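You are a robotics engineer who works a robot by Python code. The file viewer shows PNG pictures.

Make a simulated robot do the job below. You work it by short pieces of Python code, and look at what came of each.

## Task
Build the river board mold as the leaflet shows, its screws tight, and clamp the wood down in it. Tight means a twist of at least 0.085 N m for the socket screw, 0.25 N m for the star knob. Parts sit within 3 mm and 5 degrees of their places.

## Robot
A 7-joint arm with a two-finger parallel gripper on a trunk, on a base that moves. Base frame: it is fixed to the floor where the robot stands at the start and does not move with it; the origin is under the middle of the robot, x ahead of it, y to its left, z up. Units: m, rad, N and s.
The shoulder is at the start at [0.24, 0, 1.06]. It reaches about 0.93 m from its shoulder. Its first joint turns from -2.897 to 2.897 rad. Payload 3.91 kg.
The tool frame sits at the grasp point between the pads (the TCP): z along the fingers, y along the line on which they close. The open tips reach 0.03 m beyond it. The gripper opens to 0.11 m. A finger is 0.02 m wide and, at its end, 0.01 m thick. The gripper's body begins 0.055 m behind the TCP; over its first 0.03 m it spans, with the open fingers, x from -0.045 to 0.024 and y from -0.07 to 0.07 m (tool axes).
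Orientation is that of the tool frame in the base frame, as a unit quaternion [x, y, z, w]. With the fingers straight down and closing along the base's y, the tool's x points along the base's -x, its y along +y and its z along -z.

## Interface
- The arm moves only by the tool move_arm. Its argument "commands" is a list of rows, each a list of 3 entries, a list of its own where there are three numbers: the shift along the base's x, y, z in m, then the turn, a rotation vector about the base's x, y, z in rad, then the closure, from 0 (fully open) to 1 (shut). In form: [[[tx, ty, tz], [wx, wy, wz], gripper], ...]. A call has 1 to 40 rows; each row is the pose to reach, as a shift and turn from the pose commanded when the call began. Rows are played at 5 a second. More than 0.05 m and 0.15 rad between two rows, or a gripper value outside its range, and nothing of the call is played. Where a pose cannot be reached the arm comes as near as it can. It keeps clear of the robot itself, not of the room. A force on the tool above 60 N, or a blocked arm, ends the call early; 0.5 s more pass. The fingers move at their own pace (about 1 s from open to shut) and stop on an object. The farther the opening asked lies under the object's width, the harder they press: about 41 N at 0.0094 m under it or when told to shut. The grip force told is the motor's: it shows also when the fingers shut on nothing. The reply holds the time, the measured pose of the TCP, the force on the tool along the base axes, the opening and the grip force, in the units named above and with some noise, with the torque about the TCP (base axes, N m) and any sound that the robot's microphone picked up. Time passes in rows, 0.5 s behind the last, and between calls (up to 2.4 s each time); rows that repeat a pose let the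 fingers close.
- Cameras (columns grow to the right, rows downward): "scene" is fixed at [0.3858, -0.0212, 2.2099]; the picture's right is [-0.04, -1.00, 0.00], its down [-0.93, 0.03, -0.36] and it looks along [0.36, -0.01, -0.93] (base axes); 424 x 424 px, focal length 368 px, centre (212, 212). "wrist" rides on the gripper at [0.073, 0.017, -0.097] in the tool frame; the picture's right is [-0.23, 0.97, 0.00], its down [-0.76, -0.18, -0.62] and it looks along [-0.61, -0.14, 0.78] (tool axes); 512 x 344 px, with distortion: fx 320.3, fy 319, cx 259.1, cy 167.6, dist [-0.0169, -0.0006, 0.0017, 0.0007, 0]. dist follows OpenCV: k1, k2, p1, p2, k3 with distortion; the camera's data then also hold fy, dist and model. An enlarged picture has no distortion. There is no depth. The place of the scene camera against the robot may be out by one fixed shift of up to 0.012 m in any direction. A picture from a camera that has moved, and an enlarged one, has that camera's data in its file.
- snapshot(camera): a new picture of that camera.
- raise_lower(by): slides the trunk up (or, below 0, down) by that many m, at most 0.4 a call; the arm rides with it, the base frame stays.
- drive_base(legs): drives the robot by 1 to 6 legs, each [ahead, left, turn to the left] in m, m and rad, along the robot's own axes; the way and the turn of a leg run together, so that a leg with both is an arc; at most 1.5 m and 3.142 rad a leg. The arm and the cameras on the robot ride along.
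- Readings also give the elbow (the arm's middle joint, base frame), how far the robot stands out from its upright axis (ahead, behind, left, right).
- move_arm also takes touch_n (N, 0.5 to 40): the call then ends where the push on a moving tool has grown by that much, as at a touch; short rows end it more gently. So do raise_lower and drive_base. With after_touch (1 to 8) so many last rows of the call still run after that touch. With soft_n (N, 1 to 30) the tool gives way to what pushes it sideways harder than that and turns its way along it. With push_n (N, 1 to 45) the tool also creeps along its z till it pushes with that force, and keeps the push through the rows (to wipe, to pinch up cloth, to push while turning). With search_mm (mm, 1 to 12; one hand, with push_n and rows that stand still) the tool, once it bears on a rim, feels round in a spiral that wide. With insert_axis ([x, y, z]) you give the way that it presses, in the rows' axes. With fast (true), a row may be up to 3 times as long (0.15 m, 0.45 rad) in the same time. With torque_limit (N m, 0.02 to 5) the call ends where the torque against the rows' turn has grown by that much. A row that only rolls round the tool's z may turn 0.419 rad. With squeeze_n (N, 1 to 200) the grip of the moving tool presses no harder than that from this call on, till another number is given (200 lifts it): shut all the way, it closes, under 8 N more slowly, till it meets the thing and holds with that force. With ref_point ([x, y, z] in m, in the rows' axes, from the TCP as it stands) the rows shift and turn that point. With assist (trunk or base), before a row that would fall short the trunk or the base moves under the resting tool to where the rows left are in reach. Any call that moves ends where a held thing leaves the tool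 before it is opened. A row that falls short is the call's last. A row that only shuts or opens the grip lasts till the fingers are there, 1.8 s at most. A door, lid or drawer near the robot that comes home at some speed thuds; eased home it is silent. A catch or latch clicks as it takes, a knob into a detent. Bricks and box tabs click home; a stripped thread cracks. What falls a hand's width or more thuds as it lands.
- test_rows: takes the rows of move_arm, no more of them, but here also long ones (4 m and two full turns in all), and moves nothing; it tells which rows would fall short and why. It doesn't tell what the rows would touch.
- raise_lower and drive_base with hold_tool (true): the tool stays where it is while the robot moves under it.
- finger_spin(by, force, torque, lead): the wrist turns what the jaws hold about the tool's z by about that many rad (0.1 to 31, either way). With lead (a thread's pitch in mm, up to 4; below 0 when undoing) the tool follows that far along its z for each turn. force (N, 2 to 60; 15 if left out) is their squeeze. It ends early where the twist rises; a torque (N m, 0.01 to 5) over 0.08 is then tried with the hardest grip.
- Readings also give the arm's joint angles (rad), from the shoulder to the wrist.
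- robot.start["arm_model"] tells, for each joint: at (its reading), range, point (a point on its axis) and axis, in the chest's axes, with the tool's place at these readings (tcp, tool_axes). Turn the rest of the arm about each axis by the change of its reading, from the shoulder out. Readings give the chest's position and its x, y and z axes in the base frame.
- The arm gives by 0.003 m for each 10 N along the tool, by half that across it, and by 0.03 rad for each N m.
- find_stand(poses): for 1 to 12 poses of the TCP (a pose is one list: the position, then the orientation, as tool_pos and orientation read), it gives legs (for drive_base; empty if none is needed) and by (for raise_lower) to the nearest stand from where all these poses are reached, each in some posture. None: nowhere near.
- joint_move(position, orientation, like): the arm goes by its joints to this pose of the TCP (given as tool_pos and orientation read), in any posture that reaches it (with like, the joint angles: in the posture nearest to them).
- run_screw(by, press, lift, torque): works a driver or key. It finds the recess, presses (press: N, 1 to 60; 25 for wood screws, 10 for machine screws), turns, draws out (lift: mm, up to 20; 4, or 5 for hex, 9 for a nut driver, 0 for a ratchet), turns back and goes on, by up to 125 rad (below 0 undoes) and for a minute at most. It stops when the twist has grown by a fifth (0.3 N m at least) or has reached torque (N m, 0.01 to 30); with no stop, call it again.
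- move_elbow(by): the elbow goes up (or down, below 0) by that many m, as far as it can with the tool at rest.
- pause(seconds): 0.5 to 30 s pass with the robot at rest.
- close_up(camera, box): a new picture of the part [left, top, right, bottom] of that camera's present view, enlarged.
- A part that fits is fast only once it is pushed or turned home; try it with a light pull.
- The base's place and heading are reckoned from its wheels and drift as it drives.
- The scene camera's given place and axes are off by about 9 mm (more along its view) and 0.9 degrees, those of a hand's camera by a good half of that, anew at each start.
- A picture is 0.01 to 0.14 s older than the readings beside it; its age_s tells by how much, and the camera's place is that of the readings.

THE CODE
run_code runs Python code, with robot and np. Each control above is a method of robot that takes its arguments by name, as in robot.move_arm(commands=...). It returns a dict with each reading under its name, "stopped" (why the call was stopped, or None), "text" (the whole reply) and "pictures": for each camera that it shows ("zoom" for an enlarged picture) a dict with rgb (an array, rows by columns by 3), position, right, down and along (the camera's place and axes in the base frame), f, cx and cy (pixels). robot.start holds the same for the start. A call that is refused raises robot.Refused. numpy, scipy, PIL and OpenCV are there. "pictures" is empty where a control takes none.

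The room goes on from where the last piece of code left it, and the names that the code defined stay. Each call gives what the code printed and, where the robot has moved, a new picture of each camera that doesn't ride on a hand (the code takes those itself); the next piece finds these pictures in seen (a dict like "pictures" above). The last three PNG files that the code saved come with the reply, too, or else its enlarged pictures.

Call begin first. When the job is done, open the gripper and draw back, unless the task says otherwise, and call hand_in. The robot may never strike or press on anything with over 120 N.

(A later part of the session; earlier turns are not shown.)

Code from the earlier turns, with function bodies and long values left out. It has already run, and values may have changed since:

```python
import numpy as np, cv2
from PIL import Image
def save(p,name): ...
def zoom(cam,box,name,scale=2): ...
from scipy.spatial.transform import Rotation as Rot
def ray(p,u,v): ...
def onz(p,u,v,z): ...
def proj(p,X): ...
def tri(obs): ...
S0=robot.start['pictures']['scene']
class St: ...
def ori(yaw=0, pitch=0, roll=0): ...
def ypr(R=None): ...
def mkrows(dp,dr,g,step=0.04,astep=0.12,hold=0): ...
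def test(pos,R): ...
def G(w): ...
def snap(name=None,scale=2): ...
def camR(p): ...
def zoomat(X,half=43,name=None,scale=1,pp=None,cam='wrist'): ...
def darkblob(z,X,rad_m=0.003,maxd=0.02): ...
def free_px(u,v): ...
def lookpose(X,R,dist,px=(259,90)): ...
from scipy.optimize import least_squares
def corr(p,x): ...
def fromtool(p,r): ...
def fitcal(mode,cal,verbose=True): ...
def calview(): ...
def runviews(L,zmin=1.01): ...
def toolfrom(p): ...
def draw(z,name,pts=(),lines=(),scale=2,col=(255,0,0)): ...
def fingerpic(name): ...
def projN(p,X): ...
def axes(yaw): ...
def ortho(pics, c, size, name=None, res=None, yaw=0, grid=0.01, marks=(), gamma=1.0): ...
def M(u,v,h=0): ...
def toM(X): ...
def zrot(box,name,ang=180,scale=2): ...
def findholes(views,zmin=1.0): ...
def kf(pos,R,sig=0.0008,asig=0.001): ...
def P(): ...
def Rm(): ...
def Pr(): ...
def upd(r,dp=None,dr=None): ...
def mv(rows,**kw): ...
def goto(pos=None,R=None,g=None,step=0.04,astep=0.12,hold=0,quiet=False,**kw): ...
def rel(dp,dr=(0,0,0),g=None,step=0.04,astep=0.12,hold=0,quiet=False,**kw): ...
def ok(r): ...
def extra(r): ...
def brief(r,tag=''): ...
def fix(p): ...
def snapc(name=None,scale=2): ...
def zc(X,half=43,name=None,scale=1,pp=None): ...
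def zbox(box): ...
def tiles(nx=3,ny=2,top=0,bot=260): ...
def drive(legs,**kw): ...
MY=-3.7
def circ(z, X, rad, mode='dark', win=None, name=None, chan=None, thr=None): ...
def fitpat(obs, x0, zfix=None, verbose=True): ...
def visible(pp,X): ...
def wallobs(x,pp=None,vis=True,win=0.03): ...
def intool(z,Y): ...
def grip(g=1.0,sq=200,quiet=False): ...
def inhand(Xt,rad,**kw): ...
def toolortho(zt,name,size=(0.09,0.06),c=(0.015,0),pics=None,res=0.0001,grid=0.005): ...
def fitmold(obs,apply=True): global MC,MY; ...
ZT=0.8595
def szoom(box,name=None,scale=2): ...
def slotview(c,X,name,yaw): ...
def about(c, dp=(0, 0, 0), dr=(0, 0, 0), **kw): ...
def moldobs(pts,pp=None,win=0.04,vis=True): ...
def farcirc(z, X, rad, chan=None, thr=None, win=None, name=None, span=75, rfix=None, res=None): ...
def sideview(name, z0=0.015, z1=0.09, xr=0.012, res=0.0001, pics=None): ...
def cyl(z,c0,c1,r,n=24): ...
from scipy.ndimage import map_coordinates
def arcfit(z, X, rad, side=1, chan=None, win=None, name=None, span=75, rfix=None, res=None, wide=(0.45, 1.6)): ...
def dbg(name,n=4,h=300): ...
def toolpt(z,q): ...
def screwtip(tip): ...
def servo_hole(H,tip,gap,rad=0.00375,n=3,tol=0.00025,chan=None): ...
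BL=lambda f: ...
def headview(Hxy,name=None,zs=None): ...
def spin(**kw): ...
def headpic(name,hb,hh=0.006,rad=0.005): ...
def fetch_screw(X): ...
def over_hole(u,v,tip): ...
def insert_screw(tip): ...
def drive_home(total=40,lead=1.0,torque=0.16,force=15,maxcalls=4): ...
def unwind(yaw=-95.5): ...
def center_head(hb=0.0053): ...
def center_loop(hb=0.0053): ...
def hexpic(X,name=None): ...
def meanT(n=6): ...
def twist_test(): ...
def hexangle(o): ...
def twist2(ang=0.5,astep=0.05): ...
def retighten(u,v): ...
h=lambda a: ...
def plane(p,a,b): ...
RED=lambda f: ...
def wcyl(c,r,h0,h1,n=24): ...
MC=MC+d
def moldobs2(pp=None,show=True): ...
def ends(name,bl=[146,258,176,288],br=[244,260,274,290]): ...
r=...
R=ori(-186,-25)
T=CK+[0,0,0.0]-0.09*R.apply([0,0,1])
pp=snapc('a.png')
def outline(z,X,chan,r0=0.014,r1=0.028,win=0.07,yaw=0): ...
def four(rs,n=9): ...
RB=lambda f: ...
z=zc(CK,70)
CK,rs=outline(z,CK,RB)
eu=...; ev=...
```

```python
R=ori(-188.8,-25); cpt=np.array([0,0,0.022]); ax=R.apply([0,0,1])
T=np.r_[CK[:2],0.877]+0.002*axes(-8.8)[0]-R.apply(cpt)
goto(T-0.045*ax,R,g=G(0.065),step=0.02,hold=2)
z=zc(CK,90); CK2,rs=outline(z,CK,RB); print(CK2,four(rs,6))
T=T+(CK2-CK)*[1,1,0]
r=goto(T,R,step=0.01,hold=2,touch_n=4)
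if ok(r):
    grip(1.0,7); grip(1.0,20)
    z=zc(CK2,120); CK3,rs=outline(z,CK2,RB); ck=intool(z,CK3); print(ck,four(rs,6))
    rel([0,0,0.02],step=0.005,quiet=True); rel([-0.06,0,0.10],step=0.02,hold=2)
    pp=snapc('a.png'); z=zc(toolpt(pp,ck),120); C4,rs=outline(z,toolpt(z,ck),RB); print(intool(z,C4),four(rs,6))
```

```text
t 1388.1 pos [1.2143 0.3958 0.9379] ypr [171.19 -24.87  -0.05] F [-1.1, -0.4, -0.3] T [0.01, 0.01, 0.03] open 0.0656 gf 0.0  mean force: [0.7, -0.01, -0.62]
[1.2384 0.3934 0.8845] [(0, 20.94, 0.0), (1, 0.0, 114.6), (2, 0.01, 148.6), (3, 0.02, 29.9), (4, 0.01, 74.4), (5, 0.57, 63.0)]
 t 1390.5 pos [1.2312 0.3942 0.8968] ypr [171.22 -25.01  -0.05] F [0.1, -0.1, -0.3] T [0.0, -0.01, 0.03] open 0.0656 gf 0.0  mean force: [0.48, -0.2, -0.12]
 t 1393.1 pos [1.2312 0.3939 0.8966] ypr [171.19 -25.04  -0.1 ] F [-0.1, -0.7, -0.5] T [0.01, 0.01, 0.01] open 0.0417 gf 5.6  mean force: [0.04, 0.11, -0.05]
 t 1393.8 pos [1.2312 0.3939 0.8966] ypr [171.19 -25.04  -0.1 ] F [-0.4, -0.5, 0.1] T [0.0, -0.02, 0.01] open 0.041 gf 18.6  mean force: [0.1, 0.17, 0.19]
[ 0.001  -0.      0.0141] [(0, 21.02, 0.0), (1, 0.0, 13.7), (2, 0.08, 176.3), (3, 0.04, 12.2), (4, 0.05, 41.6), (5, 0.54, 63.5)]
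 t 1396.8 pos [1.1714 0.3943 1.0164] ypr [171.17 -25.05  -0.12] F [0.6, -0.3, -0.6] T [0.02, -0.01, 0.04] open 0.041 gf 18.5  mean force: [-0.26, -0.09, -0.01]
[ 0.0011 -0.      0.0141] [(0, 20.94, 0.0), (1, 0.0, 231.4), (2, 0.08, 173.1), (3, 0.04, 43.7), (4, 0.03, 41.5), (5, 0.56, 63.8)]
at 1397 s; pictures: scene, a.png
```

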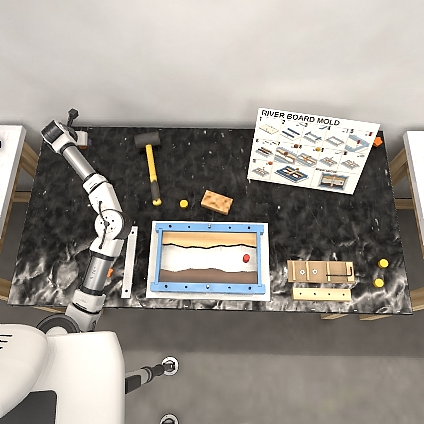

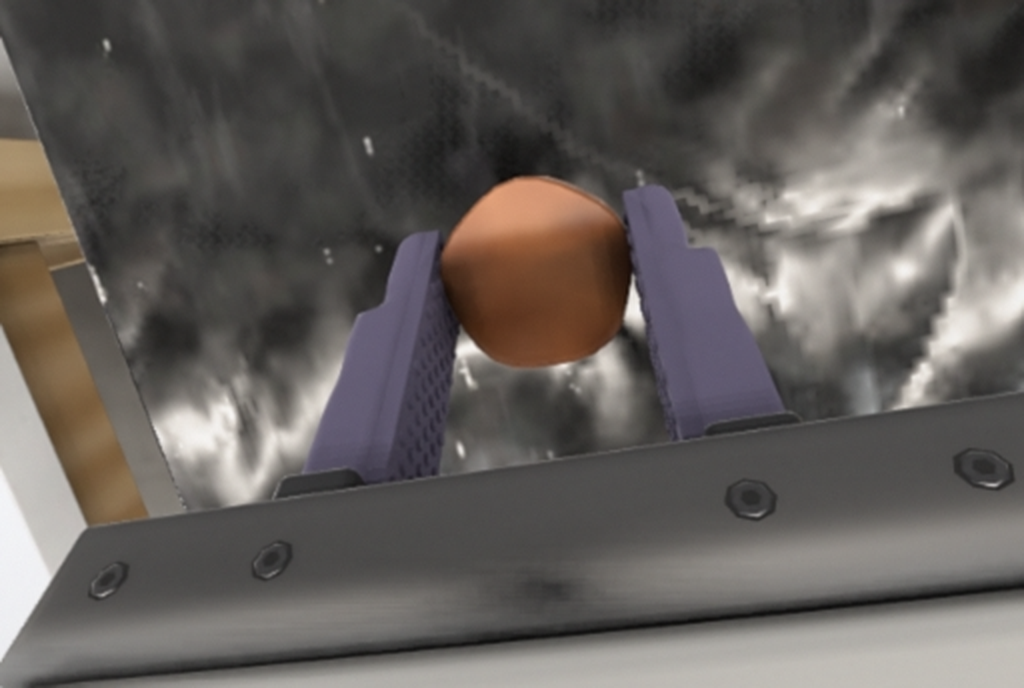

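```python
goto([0.90,0.45,1.07],step=0.03,quiet=True)
drive([[-0.16,-0.56,0.015]])
R=ori(-180+MY,-25); print(test(M(0,0,0.025)-R.apply(ck),R))
goto(M(0,0.0,0.18),R,step=0.025,hold=3); pp=snapc('a.png'); mo=moldobs2(pp)
fitmold(mo,False); dbg('b.png',8,140)
```

```text
t 1404.1 pos [ 0.7309 -0.1036  1.0668] ypr [170.77 -24.9   -0.27] F [0.0, -0.3, -0.8] T [0.02, -0.04, 0.0] open 0.041 gf 18.6  
base [0.049, -0.1555, -0.028] chest [0.1884, -0.1632, 1.0609] elbow [0.511, -0.4209, 1.1891]
every row is in reach
 t 1405.9 pos [ 0.71   -0.0429  1.0603] ypr [173.72 -25.04  -0.13] F [0.4, -0.3, -0.7] T [-0.06, -0.03, -0.01] open 0.041 gf 18.4  mean force: [-0.03, 0.01, -0.25]
(0.11, 0.145) [ 4.14 -8.55] 9.6 0.018 ; 
mold [ 0.7141 -0.0506 -6.1441] shift [ 3.2 -8.9] res [0. 0. 0.]
at 1406 s; pictures: scene, a.png, b.png
```

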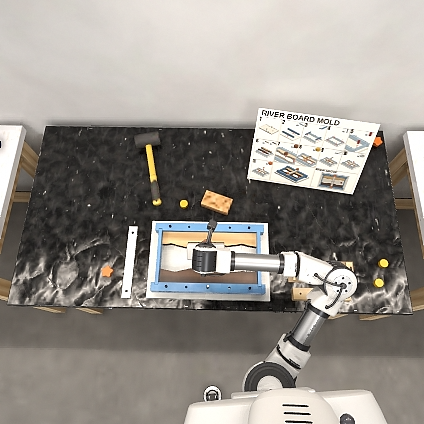

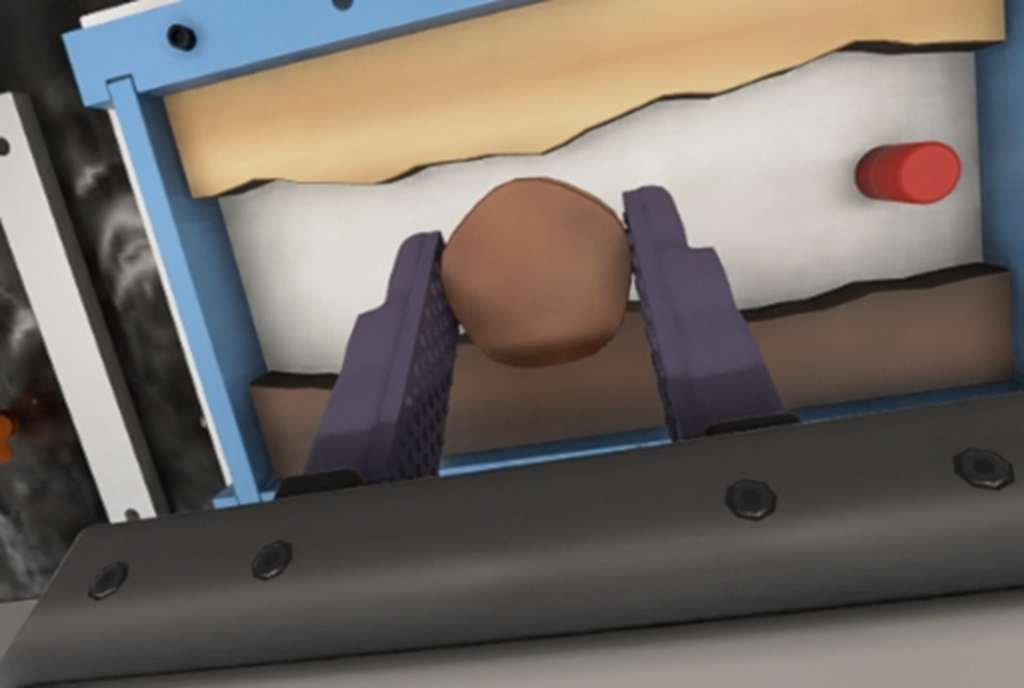

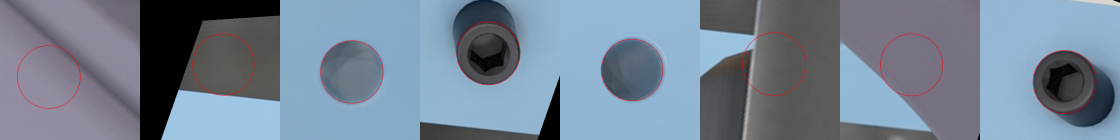

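```python
fitmold(mo)
goto(M(0.06,0.0,0.18),R,step=0.025,hold=3); m1=moldobs2()
goto(M(-0.10,0.0,0.18),R,step=0.025,hold=3); m2=moldobs2()
fitmold(m1+m2)
```

```text
mold [ 0.7141 -0.0506 -6.1441] shift [ 3.2 -8.9] res [0. 0. 0.]
 t 1407.2 pos [ 0.7738 -0.0567  1.0604] ypr [173.78 -25.06  -0.08] F [0.0, -1.0, 0.0] T [-0.03, 0.02, -0.02] open 0.041 gf 18.2  mean force: [0.33, -0.09, -0.13]
(0.11, 0.075) [-1.65  0.92] 9.1 0.029 ; (0.11, -0.075) [-4.02  1.05] 9.0 0.025 ; (0.11, 0.145) [-0.3   0.31] 9.6 0.02 ; (0.11, -0.145) [-5.25  0.81] 9.6 0.016 ; 
 t 1409.3 pos [ 0.6143 -0.0403  1.061 ] ypr [173.98 -25.     0.1 ] F [0.1, 0.1, -1.2] T [-0.01, 0.02, 0.0] open 0.041 gf 17.9  mean force: [-0.53, 0.01, -0.01]
(-0.11, 0.075) [19.18 10.21] 8.9 0.202 X; (-0.11, -0.075) [-4.61  6.42] 9.1 0.027 ; (-0.11, 0.145) [0.03 5.36] 9.6 0.004 ; (-0.11, -0.145) [-5.97  6.54] 9.6 0.016 ; 
mold [ 0.7116 -0.047  -7.3603] shift [-2.5  3.7] res [-0.35 -0.08  0.47 -0.07 -0.54 -0.66  0.7  -0.36 -0.09  0.69 -0.23 -0.31  0.04  0.78 -0.36]
at 1409 s; pictures: scene, 1267_zoom.png, 1268_zoom.png, 1269_zoom.png
```

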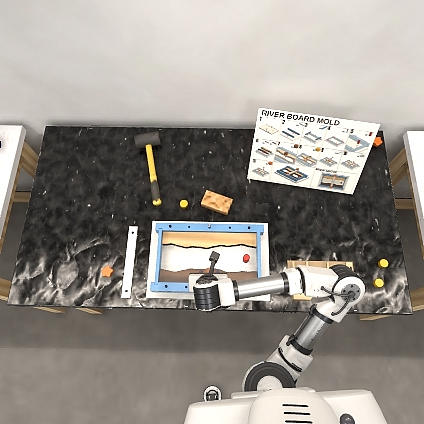

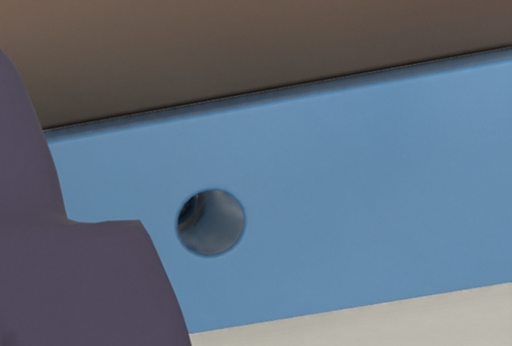

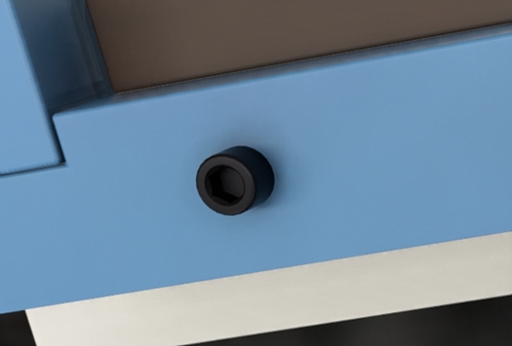

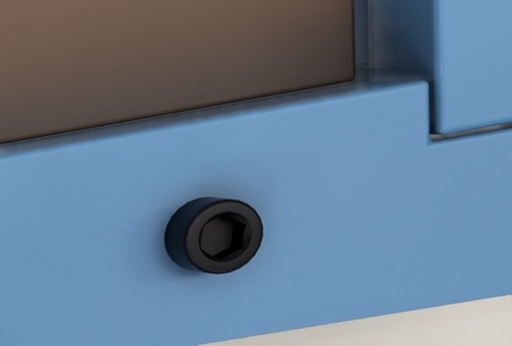

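```python
R=ori(-180+MY-0.2,-25); C=M(0,0,0.025)
goto(C+[0,0,0.09]-R.apply(ck),R,step=0.025,quiet=True)
r=goto(C+[0,0,0.006]-R.apply(ck),R,step=0.01,hold=2,touch_n=3)
pp=snapc(); z=zc(toolpt(pp,ck),120); C4,rs=outline(z,toolpt(z,ck),RB,yaw=MY); print(toM(C4)*1000,four(rs,6))
if ok(r):
    r=rel([0,0,-0.010],step=0.001,hold=1,touch_n=2.5); print(toM(toolpt(snapc(),ck))*1000)
    grip(G(0.055))
    rel(-0.05*R.apply([0,0,1]),step=0.01,hold=1,quiet=True)
    goto(M(0.04,0,0.16),g=0,step=0.025,hold=3)
    pp=snapc('a.png'); z=zc(C,90); C4,rs=outline(z,C,RB,yaw=MY); print(toM(C4)*1000,four(rs,6)); mo=moldobs2(pp)
```

```text
t 1414.7 pos [ 0.7049 -0.0458  0.9234] ypr [172.48 -25.03  -0.04] F [-0.2, 0.6, 0.0] T [0.01, 0.0, -0.01] open 0.041 gf 19.0  mean force: [0.35, 0.04, -0.2]
[ 0.1342  0.3214 30.7875] [(0, 20.93, 0.0), (1, 0.0, 212.3), (2, 0.01, 16.7), (3, 0.02, 70.8), (4, 0.01, 76.6), (5, 0.56, 0.3)]
 t 1417.3 pos [ 0.7053 -0.0452  0.9152] ypr [172.57 -25.11  -0.13] F [-0.2, -0.6, 0.5] T [0.04, 0.02, 0.0] open 0.041 gf 18.5 STOP stopped in row 10: the force on the tool changed by as much as was asked; the commanded pose now lies on the row's line, as far along as the tool got
[ 0.3333  0.4087 22.9997]
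 t 1418.5 pos [ 0.7053 -0.0457  0.9156] ypr [172.5  -25.08  -0.12] F [0.2, -0.4, 0.2] T [0.01, 0.0, -0.04] open 0.0551 gf 0.0  mean force: [-0.13, -0.14, 0.01]
 t 1421.9 pos [ 0.751  -0.0528  1.0406] ypr [172.54 -25.06  -0.12] F [-0.4, 0.1, -0.1] T [-0.01, 0.01, 0.03] open 0.1103 gf 0.0  mean force: [0.09, -0.12, 0.35]
[ 1.7632  0.6843 25.    ] [(0, 20.69, 0.0), (1, 0.0, 284.4), (2, 0.02, 101.9), (3, 0.04, 51.1), (4, 0.02, 20.7), (5, 0.57, 72.0)]
(0.11, 0.075) [0.24 2.17] 9.1 0.03 ; (0.11, 0.145) [0.27 1.95] 9.6 0.02 ;
at 1422 s; pictures: scene, a.png
```

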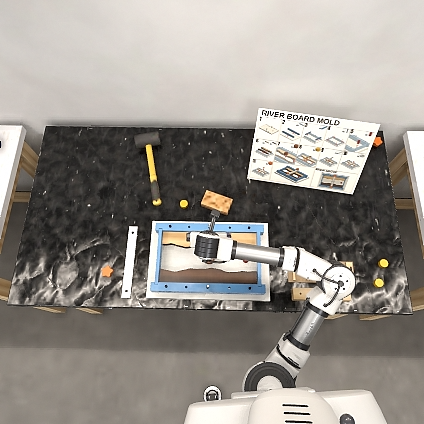

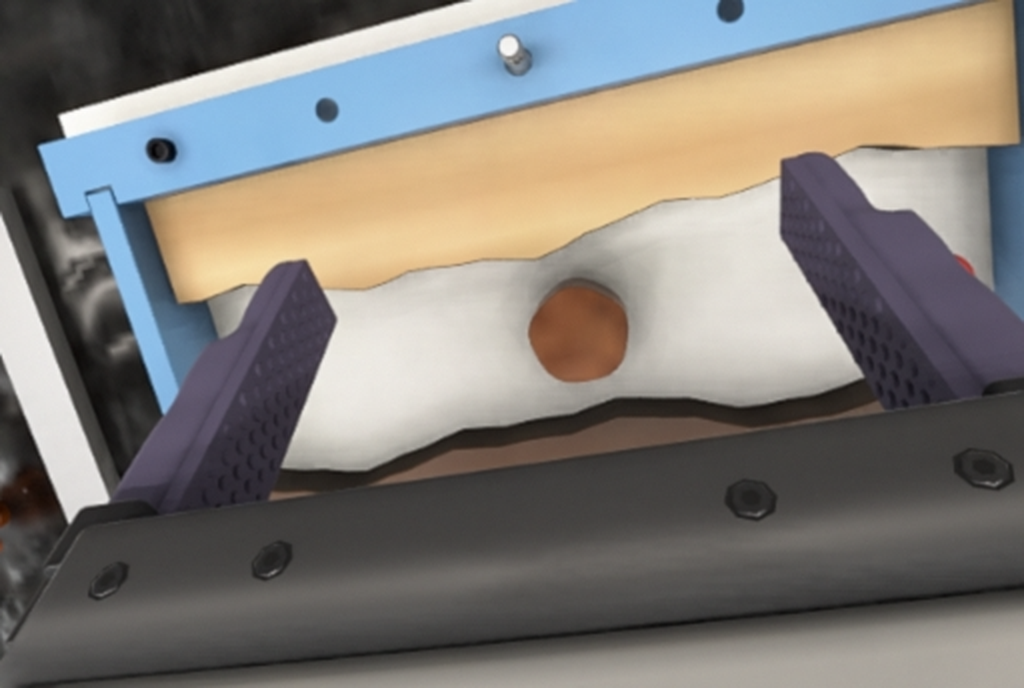

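```python
goto(M(0.0,-0.2,0.18),ori(-140,0),quiet=True)
goto([0.62,-0.62,1.03],ori(-97),hold=2)
def sz(X,pc=None,half=35):
    u,v=proj(pc or S0,X); l=int(round(u-half/2)); t=int(round(v-half/2))
    return robot.close_up(camera='scene',box=[l,t,l+half,t+half])['pictures']['zoom']
# scene camera expressed in the mold frame: 6 parameters on top of the given pose
M0=dict(MC=np.array([0.7112,-0.0097,0.8805]),MY=-3.6)
def scam(p,x):
    Rz=Rot.from_euler('z',-M0['MY'],degrees=True); q=dict(p); dR=Rot.from_rotvec(x[3:6]); piv=np.zeros(3)
    q['position']=dR.apply(Rz.apply(np.array(p['position'])-M0['MC']))+x[:3]
    for k in('right','down','along'): q[k]=dR.apply(Rz.apply(p[k]))
    return q
FE=[(u,v,0.040+(0.0058 if abs(v)>0.1 else 0)) for u in(0.11,-0.11) for v in(0.145,0.075,-0.075,-0.145)]
sx=np.zeros(6); px0=[(170.3,226.6),(189.0,226.9),(229.7,227.7),(248.8,228.0),(166.0,286.4),(186.0,286.9),(229.6,287.9),(249.9,288.3)]
def sfit(obs):
    s=least_squares(lambda x:np.r_[np.concatenate([(onz(scam(p,x),*uv,X[2])-X)[:2]*1000 for p,uv,X in obs]),x[3:5]/0.02*0.1],sx,x_scale=0.001); print(s.x,np.round(s.fun[:-2],2)); return s.x
sx=sfit([(S0,uv,np.array(X)) for uv,X in zip(px0,FE)])
def sview(X,half=70):
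    u,v=proj(scam(S0,sx),X); l=int(round(u-half/2)); t=int(round(v-half/2))
    return robot.close_up(camera='scene',box=[l,t,l+half,t+half])['pictures']['zoom']
obs=[]
for X in FE:
    X=np.array(X); p=sview(X); q=scam(p,sx); head=abs(X[1])>0.1
    Y,d,e=arcfit(q,X,0.0048 if head else 0.0045,chan=BL,rfix=0.0048 if head else None,span=90 if head else 180,res=0.0001); obs.append((p,proj(q,Y),X)); print(X,round(d*1000,2),round(e*1000,3),end=';')
sx=sfit(obs); dbg('a.png',8,140)
C=np.array([0,0,0.025]); q=scam(sview(C),sx); ortho(q,C,(0.07,0.07),'b.png',grid=0.005,res=0.0001)
```

```text
t 1426.5 pos [ 0.6217 -0.6201  1.0305] ypr [-96.93   0.18  -0.05] F [0.9, 0.4, -0.8] T [0.0, 0.0, -0.02] open 0.1103 gf 0.1  mean force: [0.19, -1.55, -0.36]
[-0.0023  0.0112 -0.0022  0.0097 -0.0045 -0.005 ] [-1.06 -0.98  1.12  0.57  0.94  0.25 -0.85  0.41 -0.26 -0.18  0.5   0.91  0.26 -0.59 -0.63 -0.4 ]
[0.11   0.145  0.0458] 9.6 0.027;[0.11  0.075 0.04 ] 9.22 0.037;[ 0.11  -0.075  0.04 ] 9.2 0.039;[ 0.11   -0.145   0.0458] 9.6 0.034;[-0.11    0.145   0.0458] 9.6 0.034;[-0.11   0.075  0.04 ] 9.32 0.03;[-0.11  -0.075  0.04 ] 9.36 0.078;[-0.11   -0.145   0.0458] 9.6 0.069;[-0.0031  0.0111 -0.0047  0.0133  0.0031 -0.0035] [ 0.15 -0.12 -0.16  0.14  0.07  0.13 -0.04 -0.1   0.17 -0.18 -0.22  0.13 -0.11  0.18  0.12 -0.17]
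at 1427 s; pictures: scene, a.png, b.png
```

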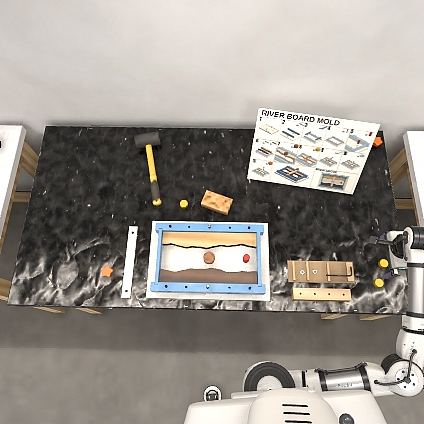

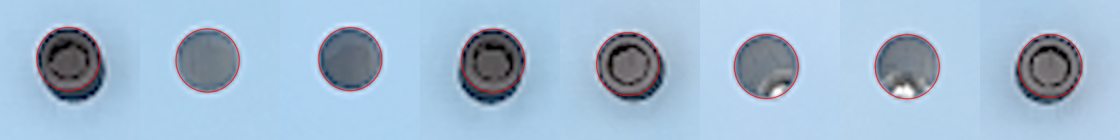

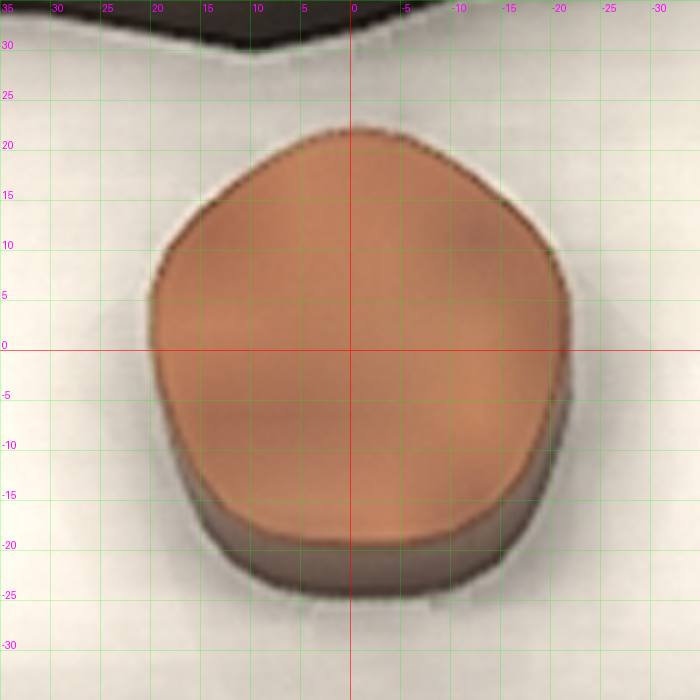

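```python
YEL=lambda f:(f[...,0]+f[...,1])/2-f[...,2]
def blobs(pp,chan,thr,zz,amin=60):
    m=(chan(pp['rgb'].astype(float))>thr).astype(np.uint8); n,l,s,c=cv2.connectedComponentsWithStats(m)
    return [onz(pp,*c[i],zz) for i in range(1,n) if s[i,4]>amin]
pA=snapc('a.png'); Ys=blobs(pA,YEL,110,0.872); print(Ys)
res=[]
for Y0 in Ys[:2]:
    X=np.r_[Y0[:2],0.877]; z=zc(X,60,pp=pA); Yt,dt,e=arcfit(z,X,0.014,chan=YEL); B=np.r_[Yt[:2],ZT]; Yb,db,eb=arcfit(z,B,0.014,side=-1,chan=YEL); print(Yt,dt,e,Yb,db,eb, z['position']-Yt)
dbg('b.png',4,250)
```

```text
[array([ 0.5701, -0.6354,  0.872 ]), array([ 0.632 , -0.6689,  0.872 ])]
[ 0.5685 -0.6394  0.877 ] 0.03099683738565011 0.0010076103641220462 [ 0.5627 -0.6464  0.8595] 0.030078836193775327 2.0623012619186253e-05 [0.0793 0.0944 0.2561]
[ 0.6324 -0.6734  0.877 ] 0.03010598166779756 0.0008076340967871129 [ 0.6312 -0.6828  0.8595] 0.030145405725644746 2.3891573229021954e-05 [0.0154 0.1284 0.2561]
at 1427 s; pictures: a.png, b.png
```

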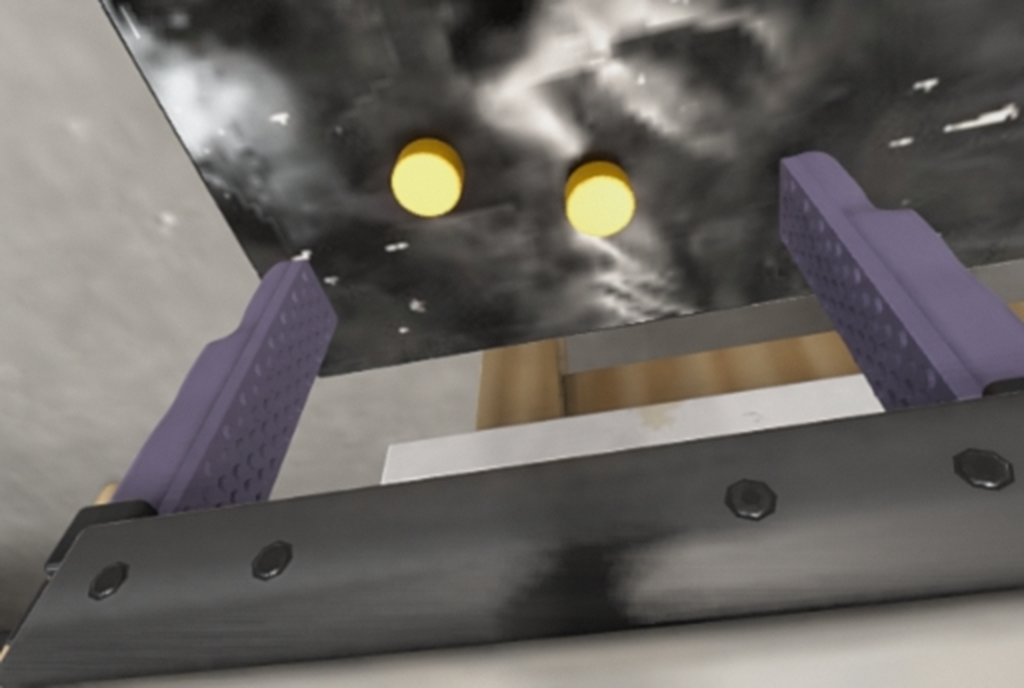

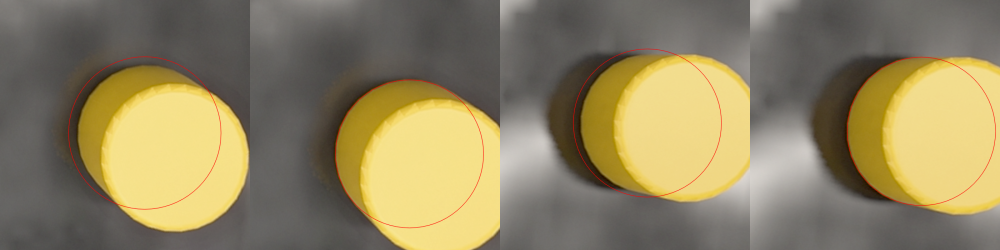

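```python
SP=[np.array([0.5627,-0.6464,ZT]),np.array([0.6312,-0.6828,ZT])]
for B in SP:
    X=B+[0,0,0.017]; z=zc(X,70); Yt,dt,e=arcfit(z,X,0.0148,chan=YEL); a=(Yt-z['position'])[:2]; b=(B-z['position'])[:2]; s=(b@a)/(a@a); print(Yt,dt,e,'height',z['position'][2]-s*(z['position'][2]-X[2])-ZT)
def pick_spacer(B,yaw):
    R=ori(yaw); goto([P()[0],P()[1],max(P()[2],1.02)],step=0.02,quiet=True); unwind(yaw)
    goto([B[0],B[1],1.02],R,g=G(0.052),quiet=True); goto([B[0],B[1],0.94],R,step=0.02,hold=2,quiet=True)
    z=zc(B,90); Yb,db,eb=arcfit(z,B,0.015,side=-1,chan=YEL,wide=(0.3,1.9)); print('foot',Yb,round(db*1000,2),round(eb*1000,3))
    if eb>0.0001 or abs(db-0.030)>0.001: return None
    r=goto([Yb[0],Yb[1],ZT+0.034],step=0.01,hold=2,touch_n=4,quiet=True)
    if not ok(r): return None
    grip(1.0,7,True); grip(1.0,18)
    z=zc(Yb,110); Yb,db,eb=arcfit(z,Yb,0.015,side=-1,chan=YEL,span=50,rfix=0.015); sb=intool(z,Yb); print('in hand',sb*1000,round(eb*1000,3))
    rel([0,0,0.02],step=0.005,quiet=True); rel([0,0,0.11],step=0.025,quiet=True)
    return sb
sb=pick_spacer(SP[0],-187.3); snapc('a.png'); dbg('b.png',4,250)
```

```text
[ 0.5633 -0.6457  0.8765] 0.030142851729555786 3.142678108345561e-05 height 0.015219330590549585
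[ 0.6314 -0.6818  0.8765] 0.029862633317248703 3.606733768578664e-05 height 0.015162830662362459
foot [ 0.5623 -0.6463  0.8595] 30.49 0.009
 t 1437.7 pos [ 0.5624 -0.6459  0.893 ] ypr [173.03   0.12   0.05] F [0.2, -1.2, -1.1] T [-0.01, 0.01, -0.04] open 0.0291 gf 15.3  mean force: [0.02, -0.34, 0.32]
in hand [-0.9964 -0.003  33.6803] 0.027
at 1440 s; pictures: scene, a.png, b.png
```

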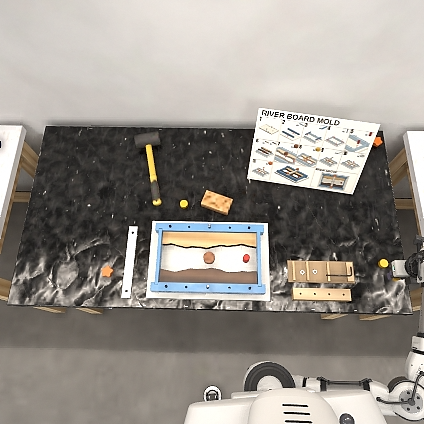

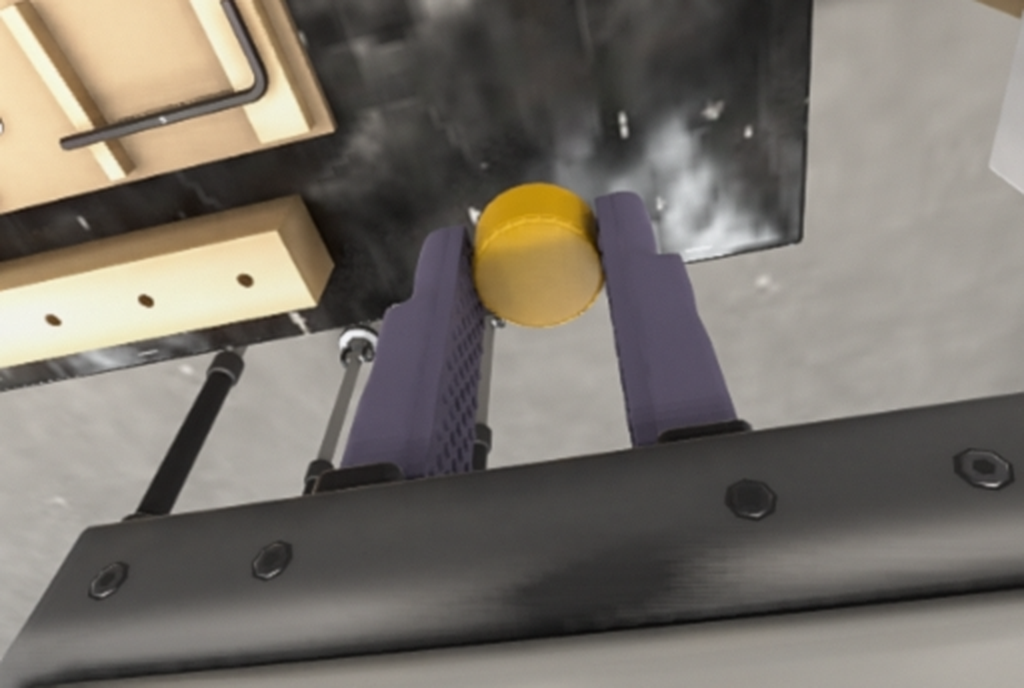

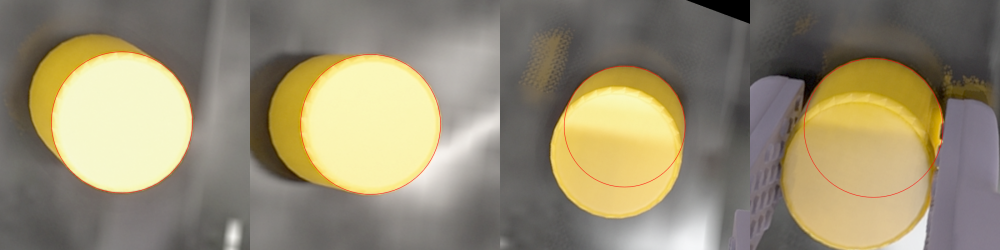

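```python
def place_spacer(u,sb,yaw):
    R=ori(yaw); C=M(u,0,0.025)
    goto(C+[0,0,0.10]-R.apply(sb),R,step=0.03,quiet=True)
    goto(C+[0,0,0.085]-R.apply(sb),R,step=0.01,hold=3,quiet=True)
    mo=moldobs2(); d=np.mean([Y-M(*q) for z,q,Y in mo],0)*[1,1,0] if mo else np.zeros(3); print('local shift',d*1000)
    if np.linalg.norm(d)>0.004: return False
    r=goto(C+d+[0,0,0.005]-R.apply(sb),R,step=0.01,hold=1,touch_n=3,quiet=True)
    if not ok(r): return False
    r=rel([0,0,-0.009],step=0.001,hold=1,touch_n=2.5); print(toM(P()+Rm().apply(sb))*1000)
    grip(G(0.042),200,True); rel([0,0,0.09],step=0.02,quiet=True); return True
def scene_spacer(u,hh=0.041):
    C=np.array([u,0,hh]); q=scam(sview(C),sx); Y,d,e=arcfit(q,C,0.0148,chan=lambda f:f[...,1]+f[...,0]-2.5*f[...,2],res=0.0001,span=100,wide=(0.7,1.3)); print('spacer at',np.round(Y*1000,2),round(d*1000,2),round(e*1000,3))
place_spacer(-0.0695,sb,-180+MY)
sb=pick_spacer(SP[1],-180+MY)
scene_spacer(-0.0695); dbg('a.png',3,250)
```

```text
(-0.11, 0.075) [-0.57  0.37] 9.3 0.039 ; (-0.11, -0.075) [-18.28   6.27] 7.3 0.152 X; (-0.11, 0.145) [0.78 2.02] 9.6 0.242 X; (-0.11, -0.145) [ 0.48 -0.87] 9.6 0.014 ; 
local shift [-0.0791 -0.2376  0.    ]
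 t 1452.0 pos [ 0.6422 -0.0387  0.9374] ypr [172.66   0.23   0.01] F [-0.8, 0.0, 1.7] T [0.01, 0.01, -0.01] open 0.0291 gf 14.9 STOP stopped in row 8: the force on the tool changed by as much as was asked; the commanded pose now lies on the row's line, as far along as the tool got
[-71.0485  -0.7062  23.2239]
foot [ 0.6302 -0.6823  0.8595] 30.42 0.036
 t 1467.0 pos [ 0.6297 -0.6813  0.8936] ypr [172.64  -0.3   -0.02] F [-0.2, 0.4, 0.4] T [-0.01, 0.01, -0.01] open 0.0288 gf 15.8  mean force: [0.19, 0.19, -0.02]
in hand [-0.3452 -0.0275 34.1173] 0.038
spacer at [-69.34  -1.07  41.  ] 29.83 0.136
at 1470 s; pictures: scene, a.png
```

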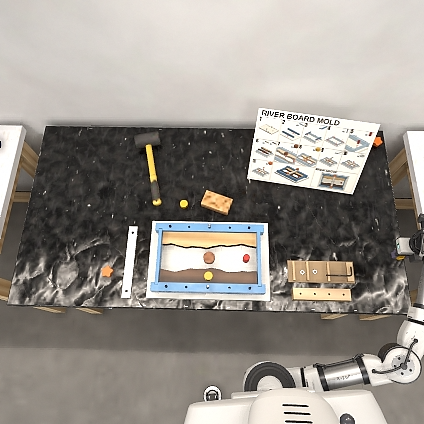

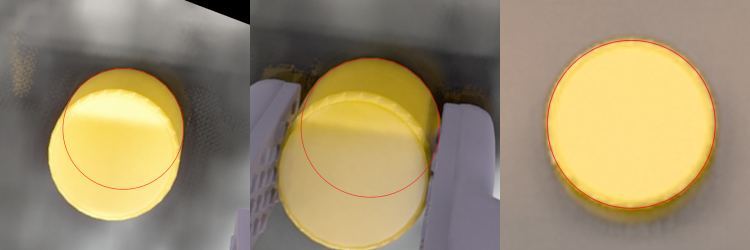

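```python
MC=MC+0.0006*axes(MY)[1]
place_spacer(0.0,sb,-180+MY)
Y1=onz(scam(S0,sx),184,203,-0.021+0.012); Y1=M(Y1[0],Y1[1],0); Y1[2]=ZT; print(Y1,test(Y1+[0,0,0.034],ori(-180+MY)))
sb=pick_spacer(Y1,-180+MY); snapc('b.png'); dbg('a.png',3,250)
```

```text
(-0.11, 0.075) [ 12.11 -16.22] 9.6 0.243 X; (-0.11, -0.075) [-0.14 -0.98] 9.2 0.043 ; (-0.11, 0.145) [-4.4   1.48] 9.6 0.238 X; (-0.11, -0.145) [-2.64 -3.54] 9.6 0.119 X; 
local shift [-0.2631 -0.9527  0.    ]
 t 1481.9 pos [ 0.7127 -0.0465  0.9374] ypr [172.66   0.13  -0.22] F [0.3, 0.0, 0.6] T [-0.02, -0.01, -0.02] open 0.0288 gf 16.0 STOP stopped in row 9: the force on the tool changed by as much as was asked; the commanded pose now lies on the row's line, as far along as the tool got
[ 0.5786  0.155  22.7839]
[0.9476 0.0278 0.8595] every row is in reach
foot [0.9436 0.0287 0.8595] 30.29 0.027
 t 1495.3 pos [0.9437 0.029  0.8933] ypr [172.55   0.01   0.  ] F [-0.5, -0.3, -0.7] T [0.0, -0.01, -0.06] open 0.0287 gf 15.1  mean force: [0.17, -0.1, -0.24]
in hand [-0.2937 -0.0127 33.9513] 0.031
at 1498 s; pictures: scene, b.png, a.png
```

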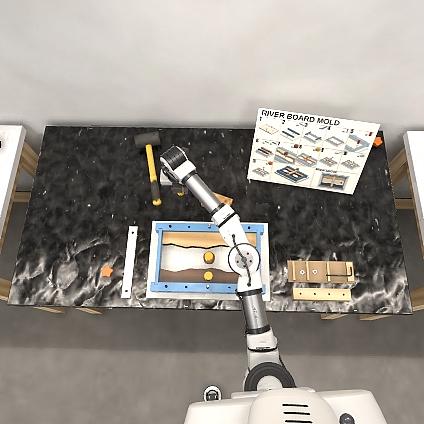

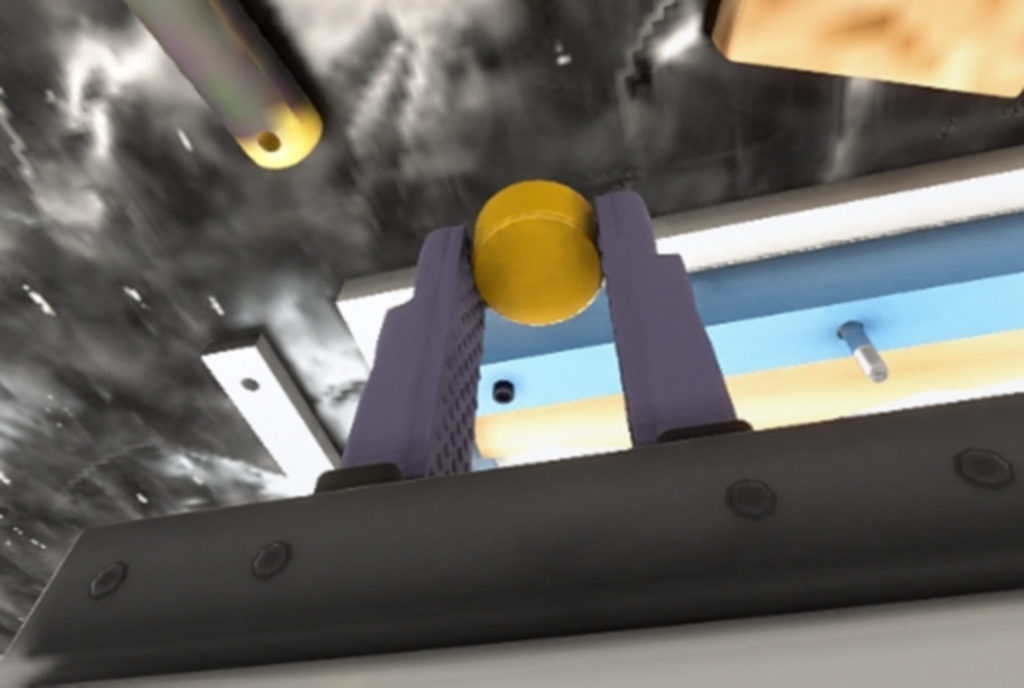

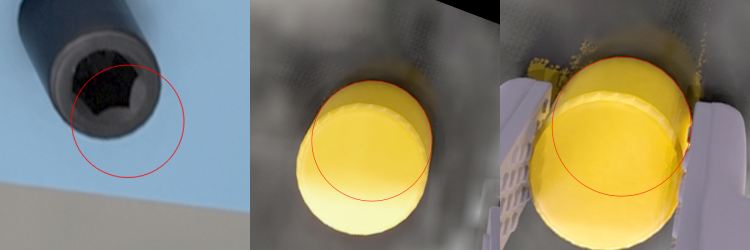

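```python
place_spacer(0.0695,sb,-180+MY)
goto(M(0.0,-0.30,0.18),ori(-140),g=0,quiet=True)
goto(M(-0.05,-0.45,0.18),ori(-97),quiet=True)
for u in(-0.0695,0,0.0695): scene_spacer(u)
q=scam(szoom([145,205,275,315]),sx); ortho(q,[0,0,0.025],(0.30,0.44),'a.png',grid=0.02,res=0.0004)
```

```text
(0.11, 0.075) [-0.03  0.26] 9.1 0.021 ; (0.11, 0.145) [0.05 0.02] 9.6 0.017 ; 
local shift [0.029  0.1332 0.    ]
 t 1506.9 pos [ 0.7813 -0.0549  0.9382] ypr [172.55  -0.     0.  ] F [-0.5, 0.0, 0.2] T [0.0, 0.02, 0.02] open 0.0287 gf 15.2 STOP stopped in row 7: the force on the tool changed by as much as was asked; the commanded pose now lies on the row's line, as far along as the tool got
[69.8179  0.4665 23.7487]
spacer at [-69.31  -1.06  41.  ] 29.82 0.144
spacer at [ 1.83 -0.17 41.  ] 29.75 0.206
spacer at [70.92  0.59 41.  ] 30.02 0.093
at 1514 s; pictures: scene, a.png
```

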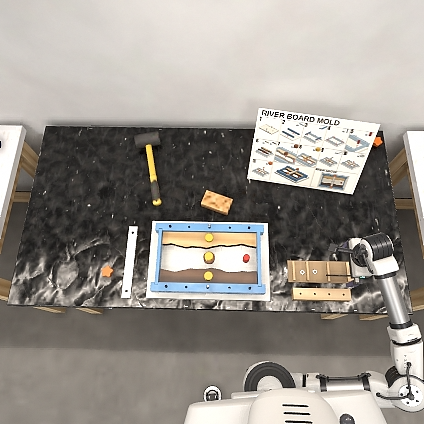

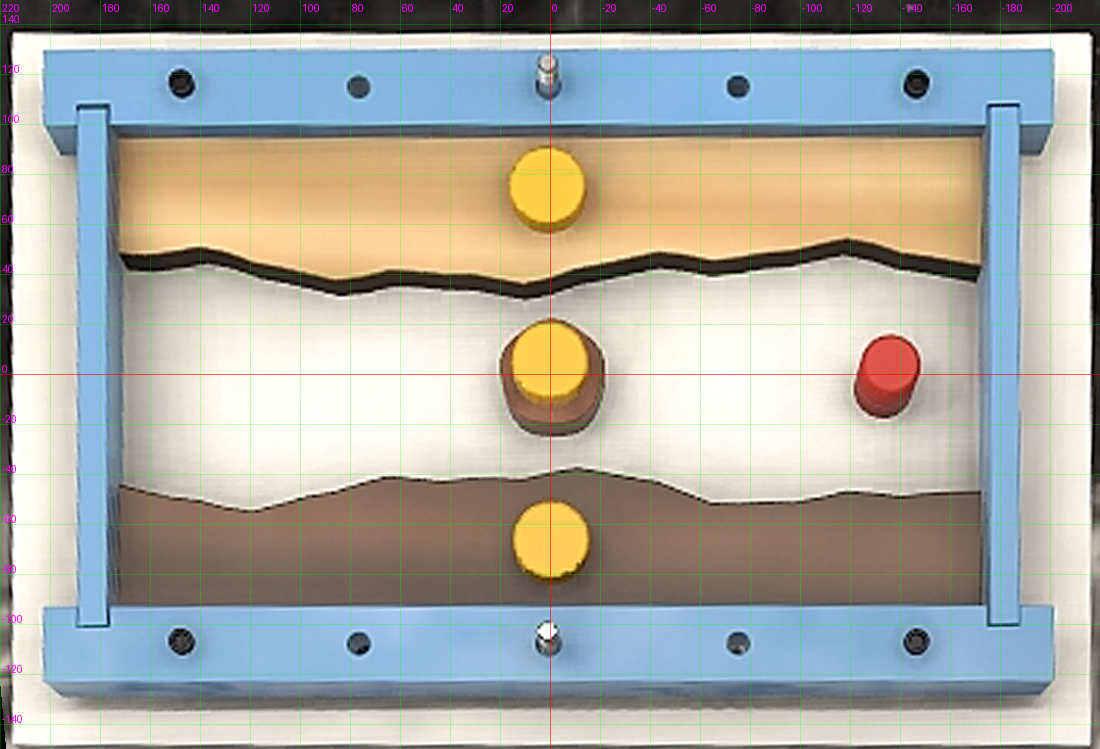

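```python
def local_meas(pts,pp=None):
    pp=pp or snapc(); mo=moldobs2(pp,show=False)
    def res(x):
        eu,ev=axes(x[2]); return np.concatenate([(Y[:2]-(x[:2]+(u*eu+v*ev)[:2]))*1000 for z,(u,v,hh),Y in mo]+[[(x[2]-MY)*0.3]])
    s=least_squares(res,[MC[0],MC[1],MY],x_scale=[.001,.001,.1]); eu,ev=axes(s.x[2]); print('refs',[q[:2] for z,q,Y in mo],np.round(s.fun,2),'frame shift',np.round((s.x[:2]-MC[:2])*1000,2),round(s.x[2]-MY,2))
    out=[]
    for (u,v,hh),rad,kw in pts:
        X=np.r_[s.x[:2],MC[2]+hh]+u*eu+v*ev; z=zc(X,50,pp=pp); Y,d,e=arcfit(z,X,rad,**kw); q=Y-np.r_[s.x[:2],MC[2]]
        print((u,v),'->',round(q@eu*1000,2),round(q@ev*1000,2),'d',round(d*1000,2),round(e*1000,3)); out.append((q@eu,q@ev))
    return out
kw=dict(chan=YEL,wide=(0.75,1.25),span=70)
SPP=[((u,0,0.0402),0.0149,kw) for u in(-0.0695,0,0.0695)]
goto(M(-0.01,0.0,0.20),ori(-90+MY),hold=3); local_meas(SPP); snapc('a.png')
goto(M(0.01,0.0,0.20),ori(-180+MY),quiet=True);goto(M(0.01,0.0,0.20),ori(-270+MY),hold=3); local_meas(SPP); dbg('b.png',3,250)
```

```text
t 1516.7 pos [ 0.7008 -0.0451  1.0804] ypr [-97.45  -0.04  -0.04] F [0.1, -0.3, -0.4] T [-0.04, -0.02, -0.01] open 0.11 gf 0.0  mean force: [0.29, 0.54, -0.02]

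refs [(-0.11, -0.075), (-0.11, -0.145)] [-0.02  0.09  0.02 -0.09  0.14] frame shift [0.66 0.77] 0.45
(-0.0695, 0) -> -68.85 -0.85 d 30.15 0.059
(0, 0) -> 2.0 -0.47 d 30.12 0.052
(0.0695, 0) -> 71.55 0.03 d 29.97 0.06
 t 1523.5 pos [ 0.7214 -0.0478  1.0805] ypr [82.62 -0.13 -0.3 ] F [0.3, -0.9, 0.3] T [0.01, 0.04, 0.04] open 0.11 gf 0.1  mean force: [-0.25, 0.31, 0.32]

refs [(0.11, 0.075), (0.11, 0.145)] [ 0.04  0.23 -0.04 -0.23  0.04] frame shift [ 0.59 -0.32] 0.12
(-0.0695, 0) -> -69.59 -0.95 d 29.91 0.038
(0, 0) -> 1.38 -0.46 d 29.99 0.046
(0.0695, 0) -> 70.97 0.6 d 29.74 0.057
at 1524 s; pictures: scene, a.png, b.png
```

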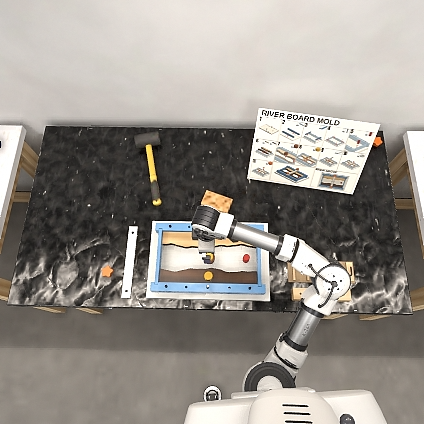

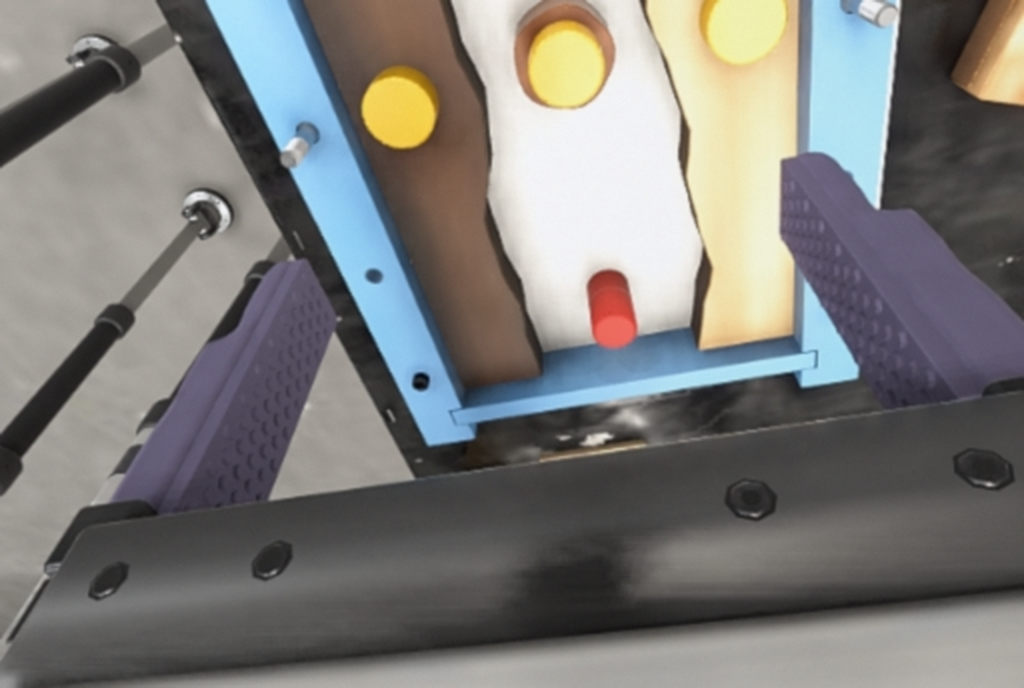

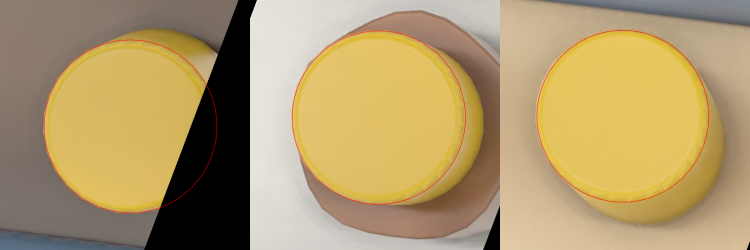

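```python
im=Image.open('leaf_8.png'); 
a=im.crop((540,120,680,220)).resize((560,400),Image.BICUBIC); b=im.crop((420,285,560,460)).resize((560,700),Image.BICUBIC); c=im.crop((470,205,610,280)).resize((560,300),Image.BICUBIC)
o=Image.new('RGB',(1120,700)); o.paste(a,(0,0)); o.paste(c,(0,400)); o.paste(b,(560,0)); o.save('a.png')
A=np.array(im).astype(float); m=((A[...,0]-A[...,2]>70)&(A[...,1]>0.6*A[...,0])).astype(np.uint8); n,l,s,c=cv2.connectedComponentsWithStats(m)
for i in range(1,n):
    if s[i,4]>150: print(s[i],c[i])
```

```text
[559 140  48  28 986] [582.6055 153.8215]
[569 161  46  31 742] [593.7655 177.9326]
[ 501  219   49   28 1009] [524.9286 232.8018]
[510 240  49  32 795] [536.2403 257.0994]
[ 442  299   50   29 1036] [466.3369 313.0859]
[452 320  48  32 767] [477.8827 337.4133]
[168 516  34  19 282] [186.6206 524.0284]
at 1524 s; pictures: a.png
```

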